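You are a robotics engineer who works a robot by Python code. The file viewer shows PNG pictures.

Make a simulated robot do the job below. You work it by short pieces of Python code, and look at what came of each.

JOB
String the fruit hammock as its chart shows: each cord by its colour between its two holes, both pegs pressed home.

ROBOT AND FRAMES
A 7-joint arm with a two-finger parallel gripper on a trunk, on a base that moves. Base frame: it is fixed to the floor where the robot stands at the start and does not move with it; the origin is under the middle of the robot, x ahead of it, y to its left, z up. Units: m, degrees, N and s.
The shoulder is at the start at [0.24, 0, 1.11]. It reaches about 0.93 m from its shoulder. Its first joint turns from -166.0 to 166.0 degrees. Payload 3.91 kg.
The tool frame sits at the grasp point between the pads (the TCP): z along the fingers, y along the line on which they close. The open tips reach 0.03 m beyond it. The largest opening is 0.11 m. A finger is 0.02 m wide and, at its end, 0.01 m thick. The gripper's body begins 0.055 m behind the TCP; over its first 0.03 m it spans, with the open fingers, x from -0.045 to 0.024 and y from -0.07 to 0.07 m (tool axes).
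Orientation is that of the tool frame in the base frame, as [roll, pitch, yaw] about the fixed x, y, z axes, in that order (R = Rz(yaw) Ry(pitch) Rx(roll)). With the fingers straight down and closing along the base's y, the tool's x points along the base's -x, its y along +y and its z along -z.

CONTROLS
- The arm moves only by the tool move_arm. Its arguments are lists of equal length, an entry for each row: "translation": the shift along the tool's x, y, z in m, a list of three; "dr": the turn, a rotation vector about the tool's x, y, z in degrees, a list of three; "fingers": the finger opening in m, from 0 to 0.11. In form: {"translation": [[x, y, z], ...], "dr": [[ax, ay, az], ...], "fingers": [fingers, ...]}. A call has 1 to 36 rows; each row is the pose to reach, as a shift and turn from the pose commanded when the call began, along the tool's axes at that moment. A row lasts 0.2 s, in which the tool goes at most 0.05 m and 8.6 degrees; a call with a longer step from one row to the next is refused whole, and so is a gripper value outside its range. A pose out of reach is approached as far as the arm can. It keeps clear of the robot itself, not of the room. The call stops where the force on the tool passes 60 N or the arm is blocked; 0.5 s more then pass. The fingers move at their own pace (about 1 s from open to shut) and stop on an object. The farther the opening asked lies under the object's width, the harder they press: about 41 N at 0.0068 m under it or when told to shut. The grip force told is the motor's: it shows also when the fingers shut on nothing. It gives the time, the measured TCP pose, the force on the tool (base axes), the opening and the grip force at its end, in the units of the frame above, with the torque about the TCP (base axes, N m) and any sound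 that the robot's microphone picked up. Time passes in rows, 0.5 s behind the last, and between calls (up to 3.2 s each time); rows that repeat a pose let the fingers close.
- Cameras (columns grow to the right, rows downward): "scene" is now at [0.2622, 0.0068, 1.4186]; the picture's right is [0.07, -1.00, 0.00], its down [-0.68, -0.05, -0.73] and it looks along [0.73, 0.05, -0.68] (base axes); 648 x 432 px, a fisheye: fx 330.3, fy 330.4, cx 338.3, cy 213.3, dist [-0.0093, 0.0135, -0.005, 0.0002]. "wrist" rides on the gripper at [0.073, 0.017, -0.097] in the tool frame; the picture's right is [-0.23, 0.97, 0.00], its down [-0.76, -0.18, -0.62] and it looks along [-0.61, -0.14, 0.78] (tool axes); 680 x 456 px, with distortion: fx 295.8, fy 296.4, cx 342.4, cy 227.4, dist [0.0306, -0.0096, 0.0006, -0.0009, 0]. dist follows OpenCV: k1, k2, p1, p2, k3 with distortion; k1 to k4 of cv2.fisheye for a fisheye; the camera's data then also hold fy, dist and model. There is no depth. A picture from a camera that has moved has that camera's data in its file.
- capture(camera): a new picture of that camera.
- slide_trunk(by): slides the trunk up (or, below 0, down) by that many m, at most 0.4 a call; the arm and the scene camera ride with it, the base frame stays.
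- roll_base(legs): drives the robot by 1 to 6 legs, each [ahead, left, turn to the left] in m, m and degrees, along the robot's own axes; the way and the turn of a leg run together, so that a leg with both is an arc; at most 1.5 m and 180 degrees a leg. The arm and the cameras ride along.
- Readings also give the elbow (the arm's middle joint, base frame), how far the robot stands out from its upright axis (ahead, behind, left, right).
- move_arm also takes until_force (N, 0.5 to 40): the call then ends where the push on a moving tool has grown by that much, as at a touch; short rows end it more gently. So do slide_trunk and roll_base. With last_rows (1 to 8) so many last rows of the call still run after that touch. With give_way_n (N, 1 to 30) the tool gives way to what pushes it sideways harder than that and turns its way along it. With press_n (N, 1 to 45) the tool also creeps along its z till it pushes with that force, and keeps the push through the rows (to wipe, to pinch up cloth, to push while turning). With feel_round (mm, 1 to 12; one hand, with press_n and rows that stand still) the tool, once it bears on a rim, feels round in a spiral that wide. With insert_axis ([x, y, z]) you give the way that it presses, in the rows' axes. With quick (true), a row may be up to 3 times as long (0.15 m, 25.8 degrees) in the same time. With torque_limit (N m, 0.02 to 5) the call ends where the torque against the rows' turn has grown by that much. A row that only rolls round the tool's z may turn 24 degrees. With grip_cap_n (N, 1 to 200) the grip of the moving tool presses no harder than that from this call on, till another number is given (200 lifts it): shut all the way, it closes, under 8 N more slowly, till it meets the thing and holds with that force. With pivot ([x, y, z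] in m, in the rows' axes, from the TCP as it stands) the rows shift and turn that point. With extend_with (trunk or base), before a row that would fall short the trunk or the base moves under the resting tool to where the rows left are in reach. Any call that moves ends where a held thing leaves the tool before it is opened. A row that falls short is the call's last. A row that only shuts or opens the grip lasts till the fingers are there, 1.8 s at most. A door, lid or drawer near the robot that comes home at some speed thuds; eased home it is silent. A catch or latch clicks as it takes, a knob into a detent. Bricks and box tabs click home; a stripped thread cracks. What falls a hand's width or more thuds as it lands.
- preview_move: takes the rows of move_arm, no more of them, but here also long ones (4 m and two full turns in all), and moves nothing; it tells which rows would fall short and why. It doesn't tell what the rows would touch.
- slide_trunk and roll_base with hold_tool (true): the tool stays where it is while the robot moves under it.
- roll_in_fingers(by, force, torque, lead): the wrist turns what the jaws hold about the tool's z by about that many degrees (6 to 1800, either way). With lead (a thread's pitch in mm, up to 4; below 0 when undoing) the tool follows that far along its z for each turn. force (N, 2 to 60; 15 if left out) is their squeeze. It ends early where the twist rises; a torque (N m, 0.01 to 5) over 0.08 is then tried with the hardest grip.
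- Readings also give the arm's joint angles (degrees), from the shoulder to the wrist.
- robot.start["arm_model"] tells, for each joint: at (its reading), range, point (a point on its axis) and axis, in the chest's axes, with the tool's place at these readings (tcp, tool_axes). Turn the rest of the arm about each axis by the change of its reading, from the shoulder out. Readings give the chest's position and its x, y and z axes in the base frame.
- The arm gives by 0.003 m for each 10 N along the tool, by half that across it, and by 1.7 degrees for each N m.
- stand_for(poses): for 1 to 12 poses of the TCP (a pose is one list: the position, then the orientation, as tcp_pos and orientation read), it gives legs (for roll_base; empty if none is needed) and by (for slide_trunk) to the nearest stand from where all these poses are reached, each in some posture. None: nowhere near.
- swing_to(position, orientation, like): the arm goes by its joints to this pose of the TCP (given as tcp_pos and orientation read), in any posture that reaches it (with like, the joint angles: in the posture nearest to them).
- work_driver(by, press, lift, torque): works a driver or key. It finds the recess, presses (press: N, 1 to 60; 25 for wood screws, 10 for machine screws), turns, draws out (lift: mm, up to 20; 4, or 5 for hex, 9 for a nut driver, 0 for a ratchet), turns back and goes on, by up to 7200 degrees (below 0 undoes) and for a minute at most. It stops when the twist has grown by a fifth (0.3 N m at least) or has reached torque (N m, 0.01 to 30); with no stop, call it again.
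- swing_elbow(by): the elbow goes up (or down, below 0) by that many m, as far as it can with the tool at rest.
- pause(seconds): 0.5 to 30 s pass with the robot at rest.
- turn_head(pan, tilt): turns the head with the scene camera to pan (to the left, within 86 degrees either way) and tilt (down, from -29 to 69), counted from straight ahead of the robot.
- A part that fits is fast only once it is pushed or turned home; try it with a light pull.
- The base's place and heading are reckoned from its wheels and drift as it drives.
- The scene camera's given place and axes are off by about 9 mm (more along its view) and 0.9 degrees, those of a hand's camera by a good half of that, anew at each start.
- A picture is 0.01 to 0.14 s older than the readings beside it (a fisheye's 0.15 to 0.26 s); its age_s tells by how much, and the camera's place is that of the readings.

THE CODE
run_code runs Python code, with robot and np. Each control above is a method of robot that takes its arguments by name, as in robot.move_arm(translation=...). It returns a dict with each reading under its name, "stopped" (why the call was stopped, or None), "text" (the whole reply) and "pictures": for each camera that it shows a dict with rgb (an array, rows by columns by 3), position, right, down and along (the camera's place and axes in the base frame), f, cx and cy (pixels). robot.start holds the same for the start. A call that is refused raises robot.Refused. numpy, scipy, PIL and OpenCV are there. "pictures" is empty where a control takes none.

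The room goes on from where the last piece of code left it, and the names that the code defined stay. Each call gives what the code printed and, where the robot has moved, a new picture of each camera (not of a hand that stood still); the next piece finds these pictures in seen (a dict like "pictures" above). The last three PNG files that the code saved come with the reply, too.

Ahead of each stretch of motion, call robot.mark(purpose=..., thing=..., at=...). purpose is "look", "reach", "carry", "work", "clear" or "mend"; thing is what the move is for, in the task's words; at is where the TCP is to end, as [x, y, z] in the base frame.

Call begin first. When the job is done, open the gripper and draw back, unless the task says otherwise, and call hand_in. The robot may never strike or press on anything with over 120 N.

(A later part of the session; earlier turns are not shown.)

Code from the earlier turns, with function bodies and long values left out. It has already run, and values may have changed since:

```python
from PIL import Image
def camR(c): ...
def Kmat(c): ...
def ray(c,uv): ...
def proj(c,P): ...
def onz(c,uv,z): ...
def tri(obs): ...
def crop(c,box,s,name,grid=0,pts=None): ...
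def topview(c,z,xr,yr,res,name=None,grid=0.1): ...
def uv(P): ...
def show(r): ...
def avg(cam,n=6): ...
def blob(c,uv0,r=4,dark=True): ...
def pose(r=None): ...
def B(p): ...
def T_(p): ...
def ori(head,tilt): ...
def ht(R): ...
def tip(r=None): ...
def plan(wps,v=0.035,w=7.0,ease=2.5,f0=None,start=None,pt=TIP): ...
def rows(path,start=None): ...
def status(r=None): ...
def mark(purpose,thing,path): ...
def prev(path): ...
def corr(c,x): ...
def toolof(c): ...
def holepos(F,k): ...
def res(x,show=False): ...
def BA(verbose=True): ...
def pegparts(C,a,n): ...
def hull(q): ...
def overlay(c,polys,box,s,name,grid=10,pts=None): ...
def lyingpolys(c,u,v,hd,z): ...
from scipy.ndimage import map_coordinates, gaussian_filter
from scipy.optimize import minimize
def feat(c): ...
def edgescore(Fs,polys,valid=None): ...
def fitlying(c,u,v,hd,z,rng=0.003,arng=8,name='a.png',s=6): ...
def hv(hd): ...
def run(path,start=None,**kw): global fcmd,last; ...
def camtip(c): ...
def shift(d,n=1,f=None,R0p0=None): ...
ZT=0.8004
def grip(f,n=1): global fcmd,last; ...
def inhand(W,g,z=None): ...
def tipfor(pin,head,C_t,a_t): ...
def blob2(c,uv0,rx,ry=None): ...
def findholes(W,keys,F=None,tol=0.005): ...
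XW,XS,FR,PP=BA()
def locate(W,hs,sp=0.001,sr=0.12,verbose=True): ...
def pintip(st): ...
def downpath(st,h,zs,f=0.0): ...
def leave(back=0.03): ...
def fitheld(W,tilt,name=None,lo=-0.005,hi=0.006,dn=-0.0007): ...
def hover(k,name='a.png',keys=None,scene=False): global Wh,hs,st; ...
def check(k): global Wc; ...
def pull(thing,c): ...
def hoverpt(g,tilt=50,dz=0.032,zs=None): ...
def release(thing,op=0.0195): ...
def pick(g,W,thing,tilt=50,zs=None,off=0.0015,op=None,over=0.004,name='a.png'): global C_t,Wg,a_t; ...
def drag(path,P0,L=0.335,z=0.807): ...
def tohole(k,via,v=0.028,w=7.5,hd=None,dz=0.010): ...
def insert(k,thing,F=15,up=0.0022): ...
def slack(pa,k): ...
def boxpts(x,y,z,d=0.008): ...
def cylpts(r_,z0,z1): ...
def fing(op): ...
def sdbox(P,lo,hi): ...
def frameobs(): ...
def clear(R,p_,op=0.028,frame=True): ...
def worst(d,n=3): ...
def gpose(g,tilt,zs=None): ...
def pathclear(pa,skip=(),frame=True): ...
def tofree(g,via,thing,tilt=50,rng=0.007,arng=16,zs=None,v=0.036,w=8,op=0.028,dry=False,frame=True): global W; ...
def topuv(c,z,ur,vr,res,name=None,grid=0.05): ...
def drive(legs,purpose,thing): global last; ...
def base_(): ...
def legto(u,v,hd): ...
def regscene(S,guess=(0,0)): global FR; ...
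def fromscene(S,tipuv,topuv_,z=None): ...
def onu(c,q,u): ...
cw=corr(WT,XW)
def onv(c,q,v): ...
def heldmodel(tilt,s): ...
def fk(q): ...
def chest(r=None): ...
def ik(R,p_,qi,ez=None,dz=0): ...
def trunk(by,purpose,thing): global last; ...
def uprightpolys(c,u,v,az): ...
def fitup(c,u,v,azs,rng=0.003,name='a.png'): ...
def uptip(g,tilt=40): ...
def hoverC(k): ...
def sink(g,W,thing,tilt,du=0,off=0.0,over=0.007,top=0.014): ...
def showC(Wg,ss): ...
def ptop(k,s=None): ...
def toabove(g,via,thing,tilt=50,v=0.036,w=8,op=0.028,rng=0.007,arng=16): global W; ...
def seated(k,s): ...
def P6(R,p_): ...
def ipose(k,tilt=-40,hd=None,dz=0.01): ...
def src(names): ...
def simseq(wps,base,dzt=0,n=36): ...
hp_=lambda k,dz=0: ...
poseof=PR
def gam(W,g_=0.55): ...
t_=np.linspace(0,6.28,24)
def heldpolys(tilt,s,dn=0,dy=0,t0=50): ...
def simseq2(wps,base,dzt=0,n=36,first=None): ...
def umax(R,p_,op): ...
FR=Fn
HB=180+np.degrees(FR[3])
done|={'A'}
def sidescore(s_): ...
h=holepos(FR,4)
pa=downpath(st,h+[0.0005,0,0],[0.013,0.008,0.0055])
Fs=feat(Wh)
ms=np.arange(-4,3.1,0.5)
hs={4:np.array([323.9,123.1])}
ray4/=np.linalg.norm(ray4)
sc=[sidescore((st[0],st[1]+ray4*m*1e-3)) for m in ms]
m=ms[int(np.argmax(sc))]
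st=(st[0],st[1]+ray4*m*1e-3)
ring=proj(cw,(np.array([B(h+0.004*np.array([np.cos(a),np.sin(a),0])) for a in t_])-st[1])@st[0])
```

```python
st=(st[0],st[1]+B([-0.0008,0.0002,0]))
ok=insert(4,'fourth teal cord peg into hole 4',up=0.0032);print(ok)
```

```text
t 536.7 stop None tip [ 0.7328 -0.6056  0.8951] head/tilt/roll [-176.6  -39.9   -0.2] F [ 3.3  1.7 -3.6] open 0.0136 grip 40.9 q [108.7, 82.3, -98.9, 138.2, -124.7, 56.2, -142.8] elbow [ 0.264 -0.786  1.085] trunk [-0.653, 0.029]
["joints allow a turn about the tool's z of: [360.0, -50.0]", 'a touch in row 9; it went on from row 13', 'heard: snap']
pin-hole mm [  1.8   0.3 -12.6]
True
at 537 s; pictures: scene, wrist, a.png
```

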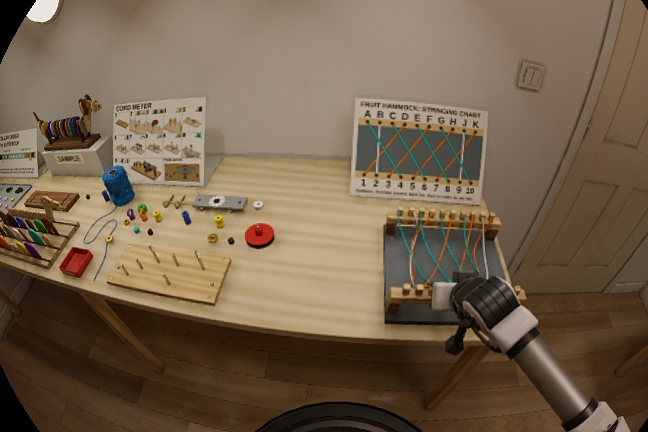

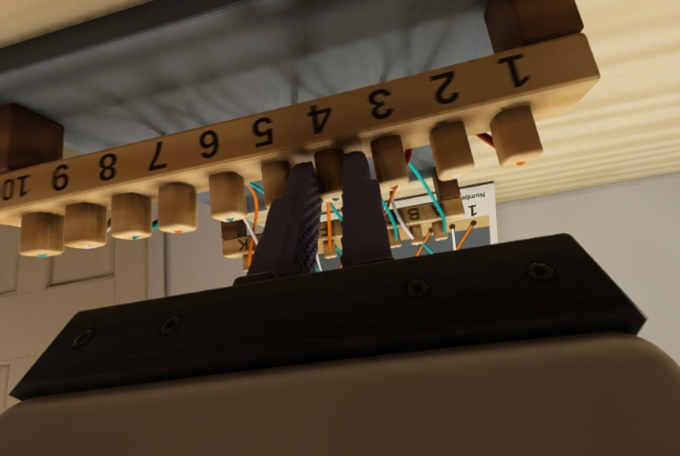

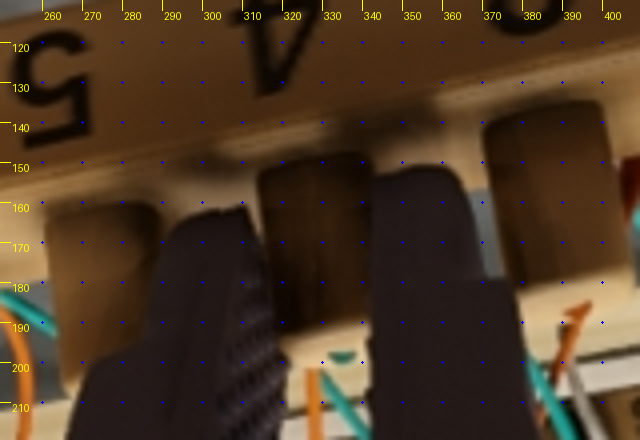

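```python
done|={4}
for cand in [((0.74,-0.66,1.12),180,-30),((0.76,-0.66,1.15),180,-25),((0.72,-0.66,1.12),180,-35),((0.78,-0.66,1.15),180,-30),((0.76,-0.66,1.18),180,-35)]:
    R_,p_=poseof(*cand);print(cand,proj(cw,(np.array([B(holepos(FR,k)) for k in (1,10,'A','K')])-p_)@R_).round(0).tolist())
    pa=plan([(tip()+[-0.004,0,0.04],HB,-39,0.0175),(*cand,0.08)],v=0.034,w=8);prev(pa)
```

```text
((0.74, -0.66, 1.12), 180, -30) [[495.0, -181.0], [173.0, -42.0], [458.0, 91.0], [292.0, 137.0]]
10 every row is in reach
((0.76, -0.66, 1.15), 180, -25) [[480.0, -192.0], [179.0, -58.0], [456.0, 86.0], [292.0, 133.0]]
11 every row is in reach
((0.72, -0.66, 1.12), 180, -35) [[495.0, -182.0], [173.0, -43.0], [455.0, 79.0], [291.0, 125.0]]
10 every row is in reach
((0.78, -0.66, 1.15), 180, -30) [[493.0, -295.0], [138.0, -129.0], [458.0, 50.0], [282.0, 103.0]]
11 every row is in reach
((0.76, -0.66, 1.18), 180, -35) [[481.0, -317.0], [137.0, -156.0], [450.0, 20.0], [279.0, 76.0]]
12 every row is in reach
at 537 s; pictures: scene, wrist
```

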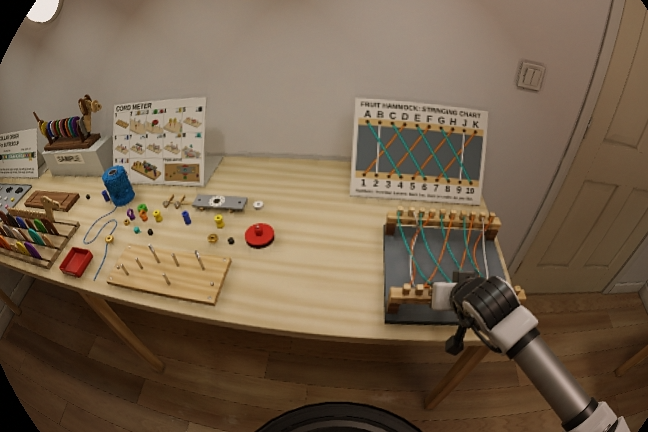

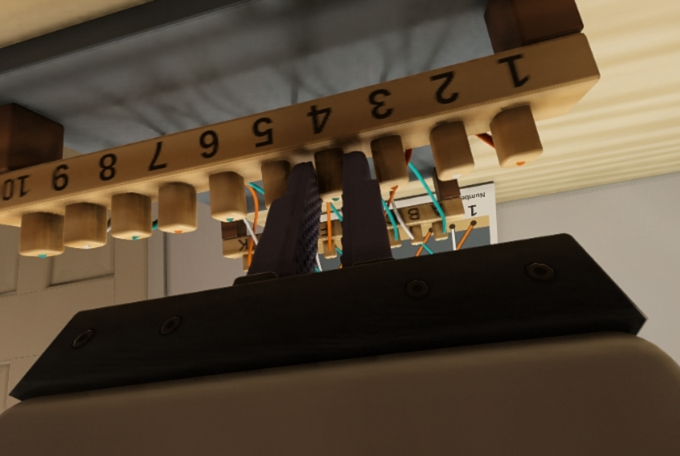

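```python
release('fourth teal cord peg in hole 4',0.0175)
pa=plan([(tip()+[-0.004,0,0.04],HB,-39,0.0175),((0.69,-0.665,1.13),178,-12,0.09)],v=0.034,w=8)
pathclear(pa[3:]);x=prev(pa);assert x['text']=='every row is in reach'
mark('clear','fruit hammock',pa);run(pa)
S=avg('scene',10);W=avg('wrist',8)
crop(S,(340,90,540,340),4.5,'a.png');im=crop(W,(120,0,600,290),2.8,None).rotate(180);im.save('b.png');crop(S,(0,0,648,432),2,'c.png')
```

```text
t 538.0 stop None tip [ 0.7327 -0.6055  0.895 ] head/tilt/roll [-176.7  -39.9   -0.2] F [0.  0.1 0.8] open 0.0174 grip 0.1 q [108.6, 82.3, -99.0, 138.2, -124.9, 56.3, -142.6] elbow [ 0.264 -0.786  1.085] trunk [-0.653, 0.03]
['mean force: [0.13, 0.18, 0.2]', "joints allow a turn about the tool's z of: [360.0, -50.0]"]
clear [('peg3', 0.093), ('peg4', 0.093), ('peg5', 0.093), ('peg6', 0.094)]
10 every row is in reach
t 540.4 stop None tip [ 0.6897 -0.665   1.1342] head/tilt/roll [178.3 -11.9   0.3] F [-0.7  0.  -0.2] open 0.0903 grip 0.0 q [100.7, 107.3, -65.4, 113.6, -68.5, 93.4, -155.4] elbow [ 0.312 -0.771  1.258] trunk [-0.653, 0.03]
["joints allow a turn about the tool's z of: [30.0, -20.0]"]
at 540 s; pictures: scene, wrist, a.png, b.png, c.png
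```

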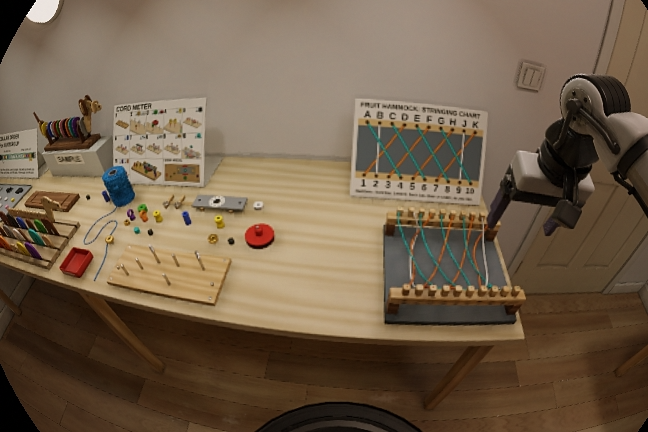

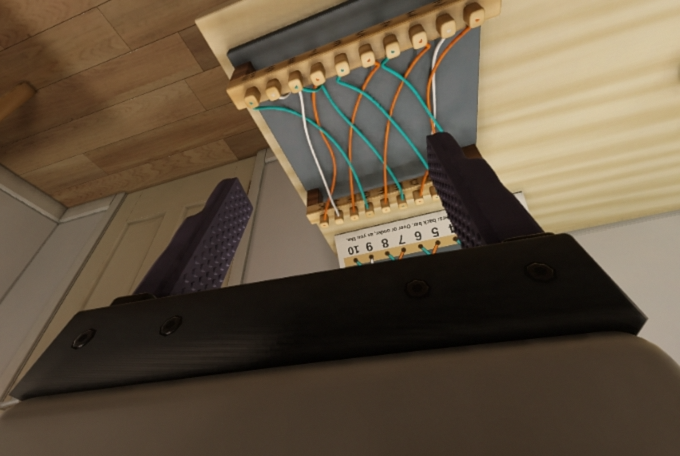

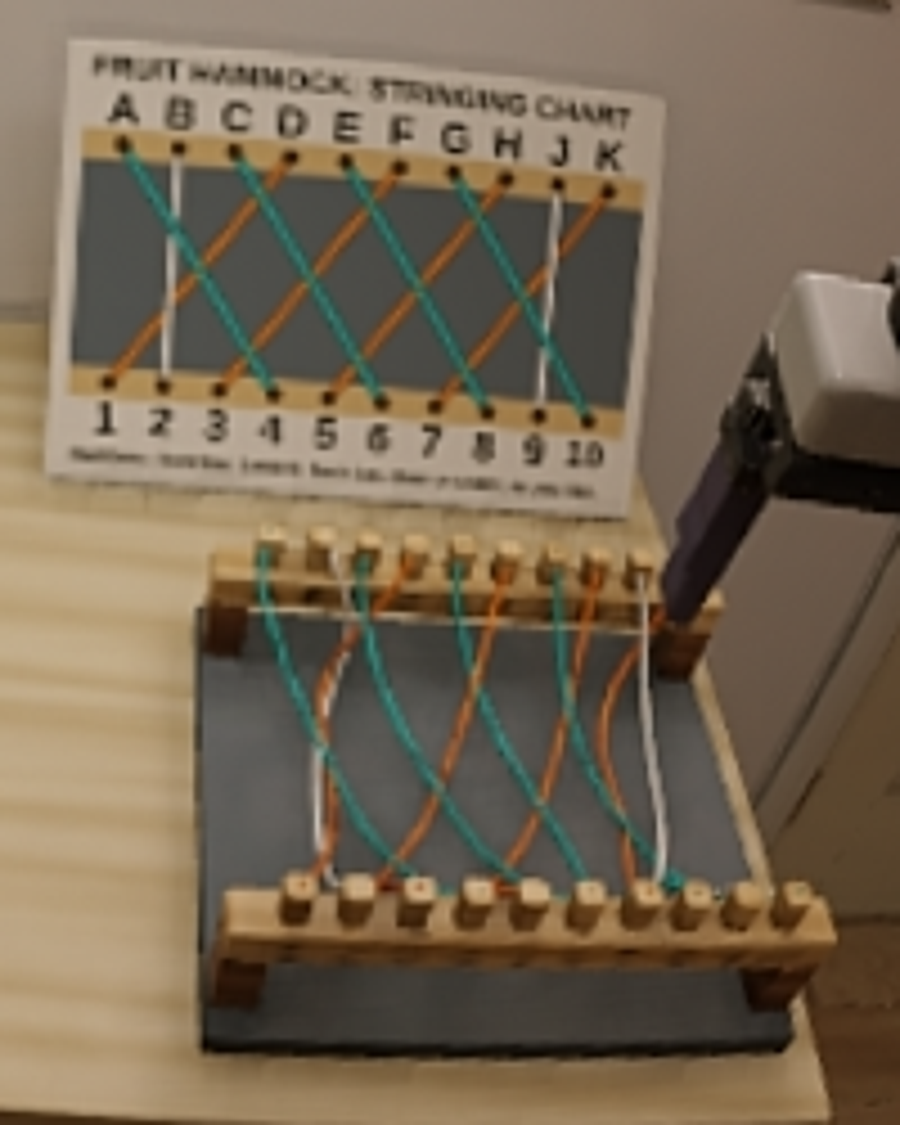

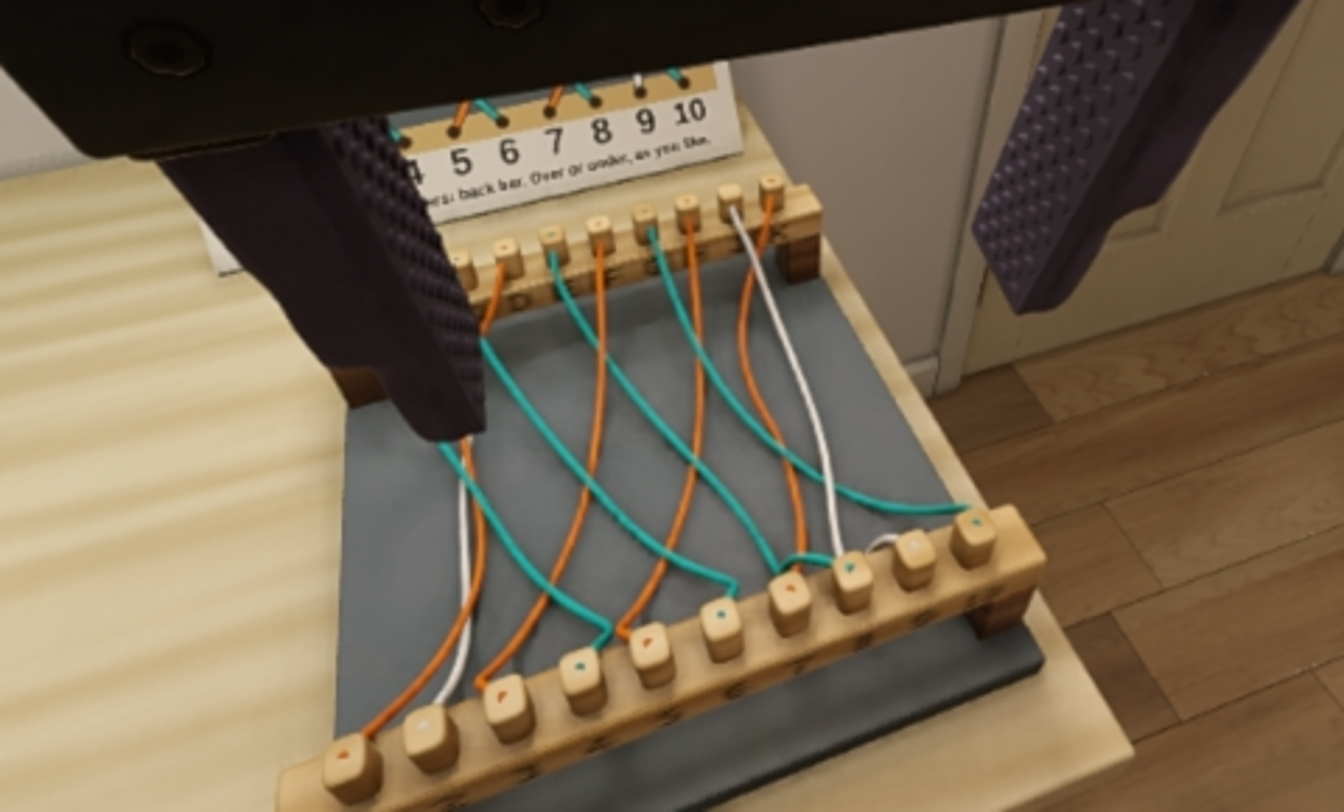

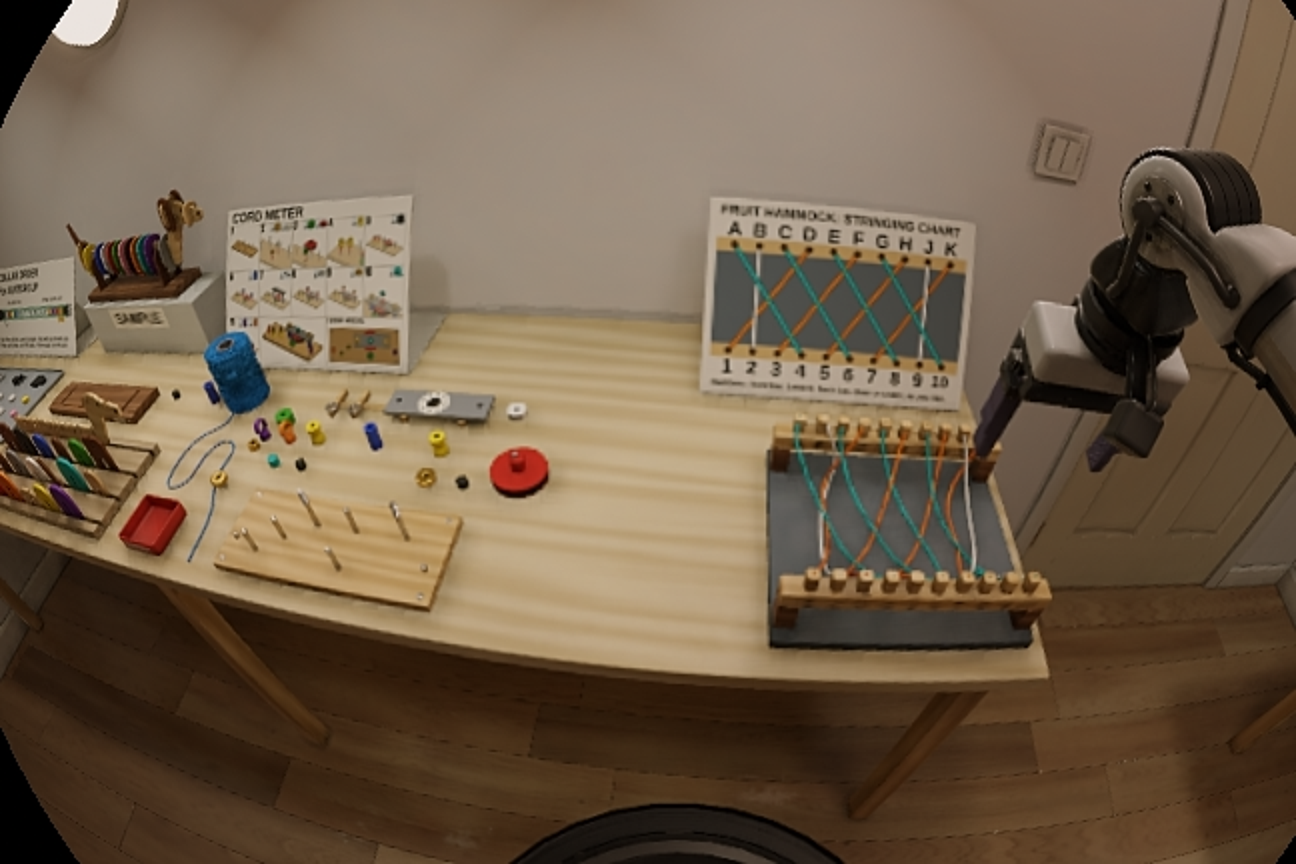

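```python
S0=robot.start['pictures']['scene']
a=topuv(corr(S0,XS),ZT+0.01,(0.6,1.35),(-0.9,0.8),0.0013,None,grid=0.1);b=topuv(corr(S,XS),ZT+0.01,(0.6,1.35),(-0.9,0.8),0.0013,None,grid=0.1)
im=Image.new('RGB',(a.width,a.height*2));im.paste(a,(0,0));im.paste(b,(0,a.height));im.save('a.png')
s0=toolof(W);Fs=feat(W);ks=list(range(1,11))+list('DEFGHJK')
def sc_all(x):
    s_=(s0[0],s0[1]+B(x*1e-3));tot=[]
    for k in ks:
        hq=seated(k,s_);e=np.roll(hq,-1,0)-hq;l=np.linalg.norm(e,axis=1);s=np.r_[0,np.cumsum(l)];t=np.linspace(0,s[-1],40,endpoint=False);i=np.searchsorted(s,t,side='right')-1
        p=hq[i]+e[i]*((t-s[i])/l[i])[:,None];n=np.stack([e[i,1],-e[i,0]],1)/l[i,None]
        gg_=lambda f,q:map_coordinates(f,[q[:,1],q[:,0]],order=1,mode='nearest')
        tot.append(np.tanh(np.sqrt(sum((gg_(f,p+n*1.2)-gg_(f,p-n*1.2))**2 for f in Fs))/0.25).mean())
    return -np.mean(tot)
r_=minimize(sc_all,np.zeros(3),method='Nelder-Mead',options=dict(initial_simplex=np.r_[np.zeros((1,3)),np.eye(3)*1.5]));print(r_.x,r_.fun)
overlay(W,[seated(k,(s0[0],s0[1]+B(r_.x*1e-3))) for k in ks],[220,0,510,240],4.5,None,grid=0).rotate(180).save('b.png')
```

```text
[-1.3274  1.2033  0.7955] -0.887132610787877
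at 540 s; pictures: a.png, b.png
```

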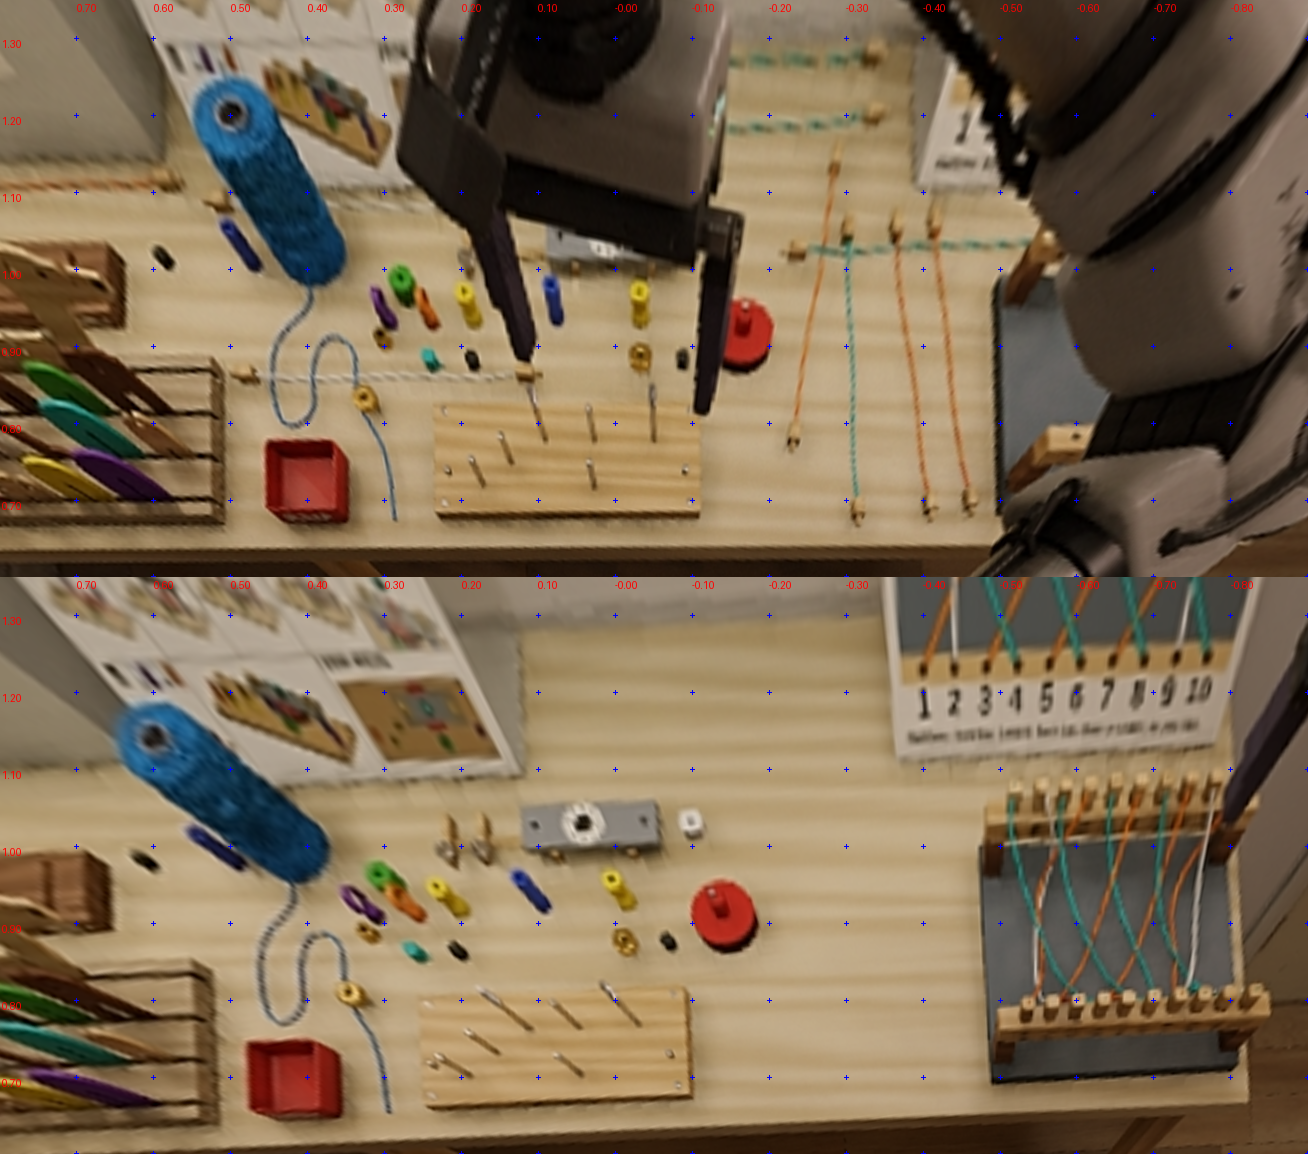

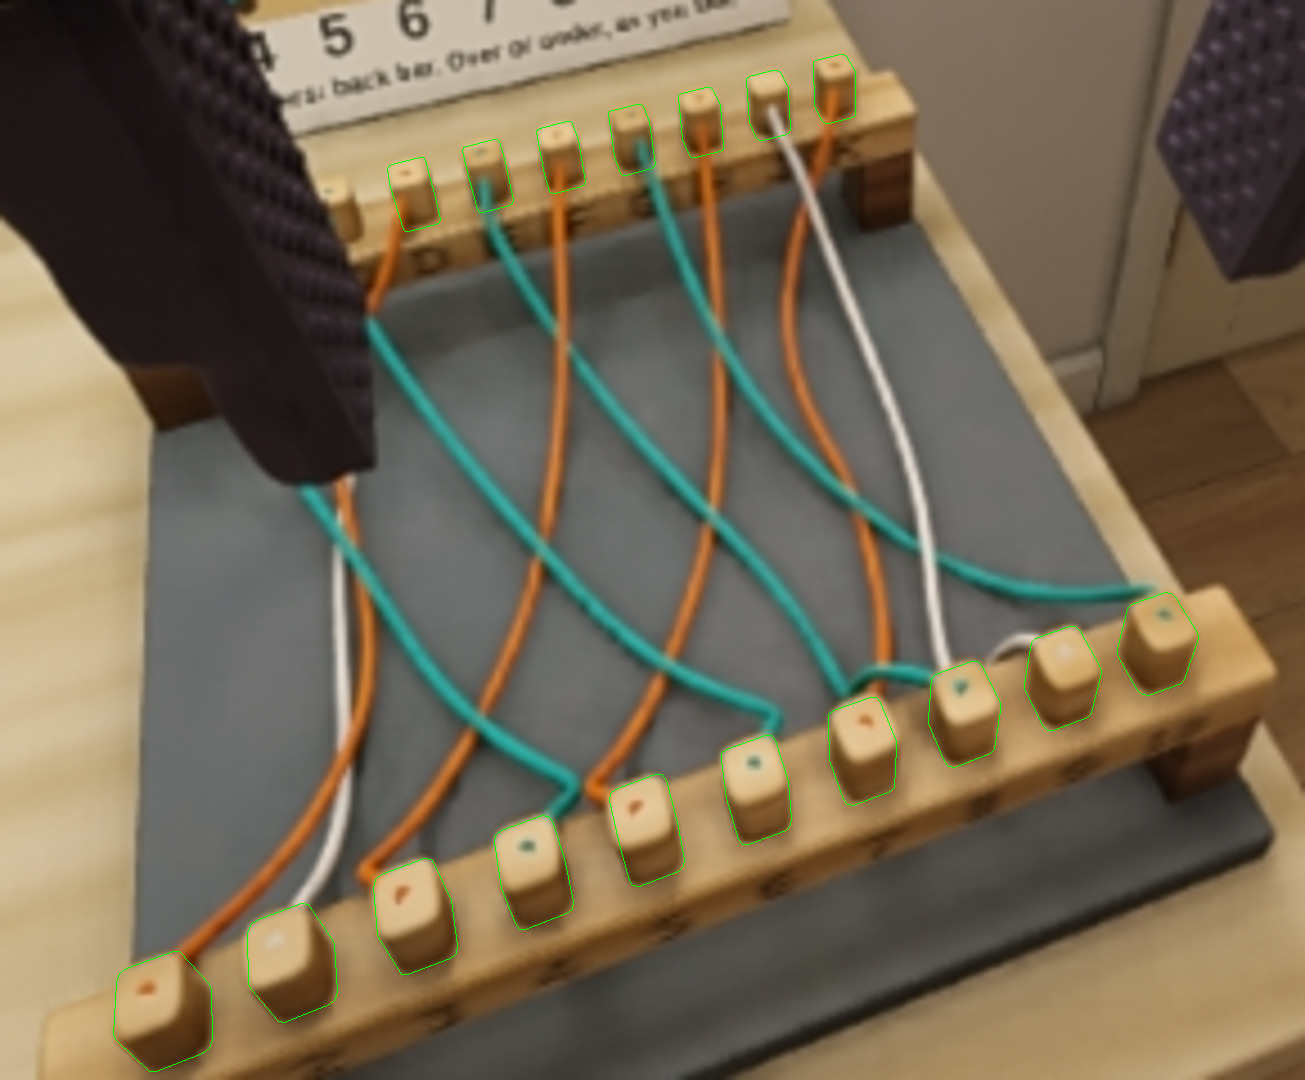

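Request:
hand_in()

```text
Handed in.
```

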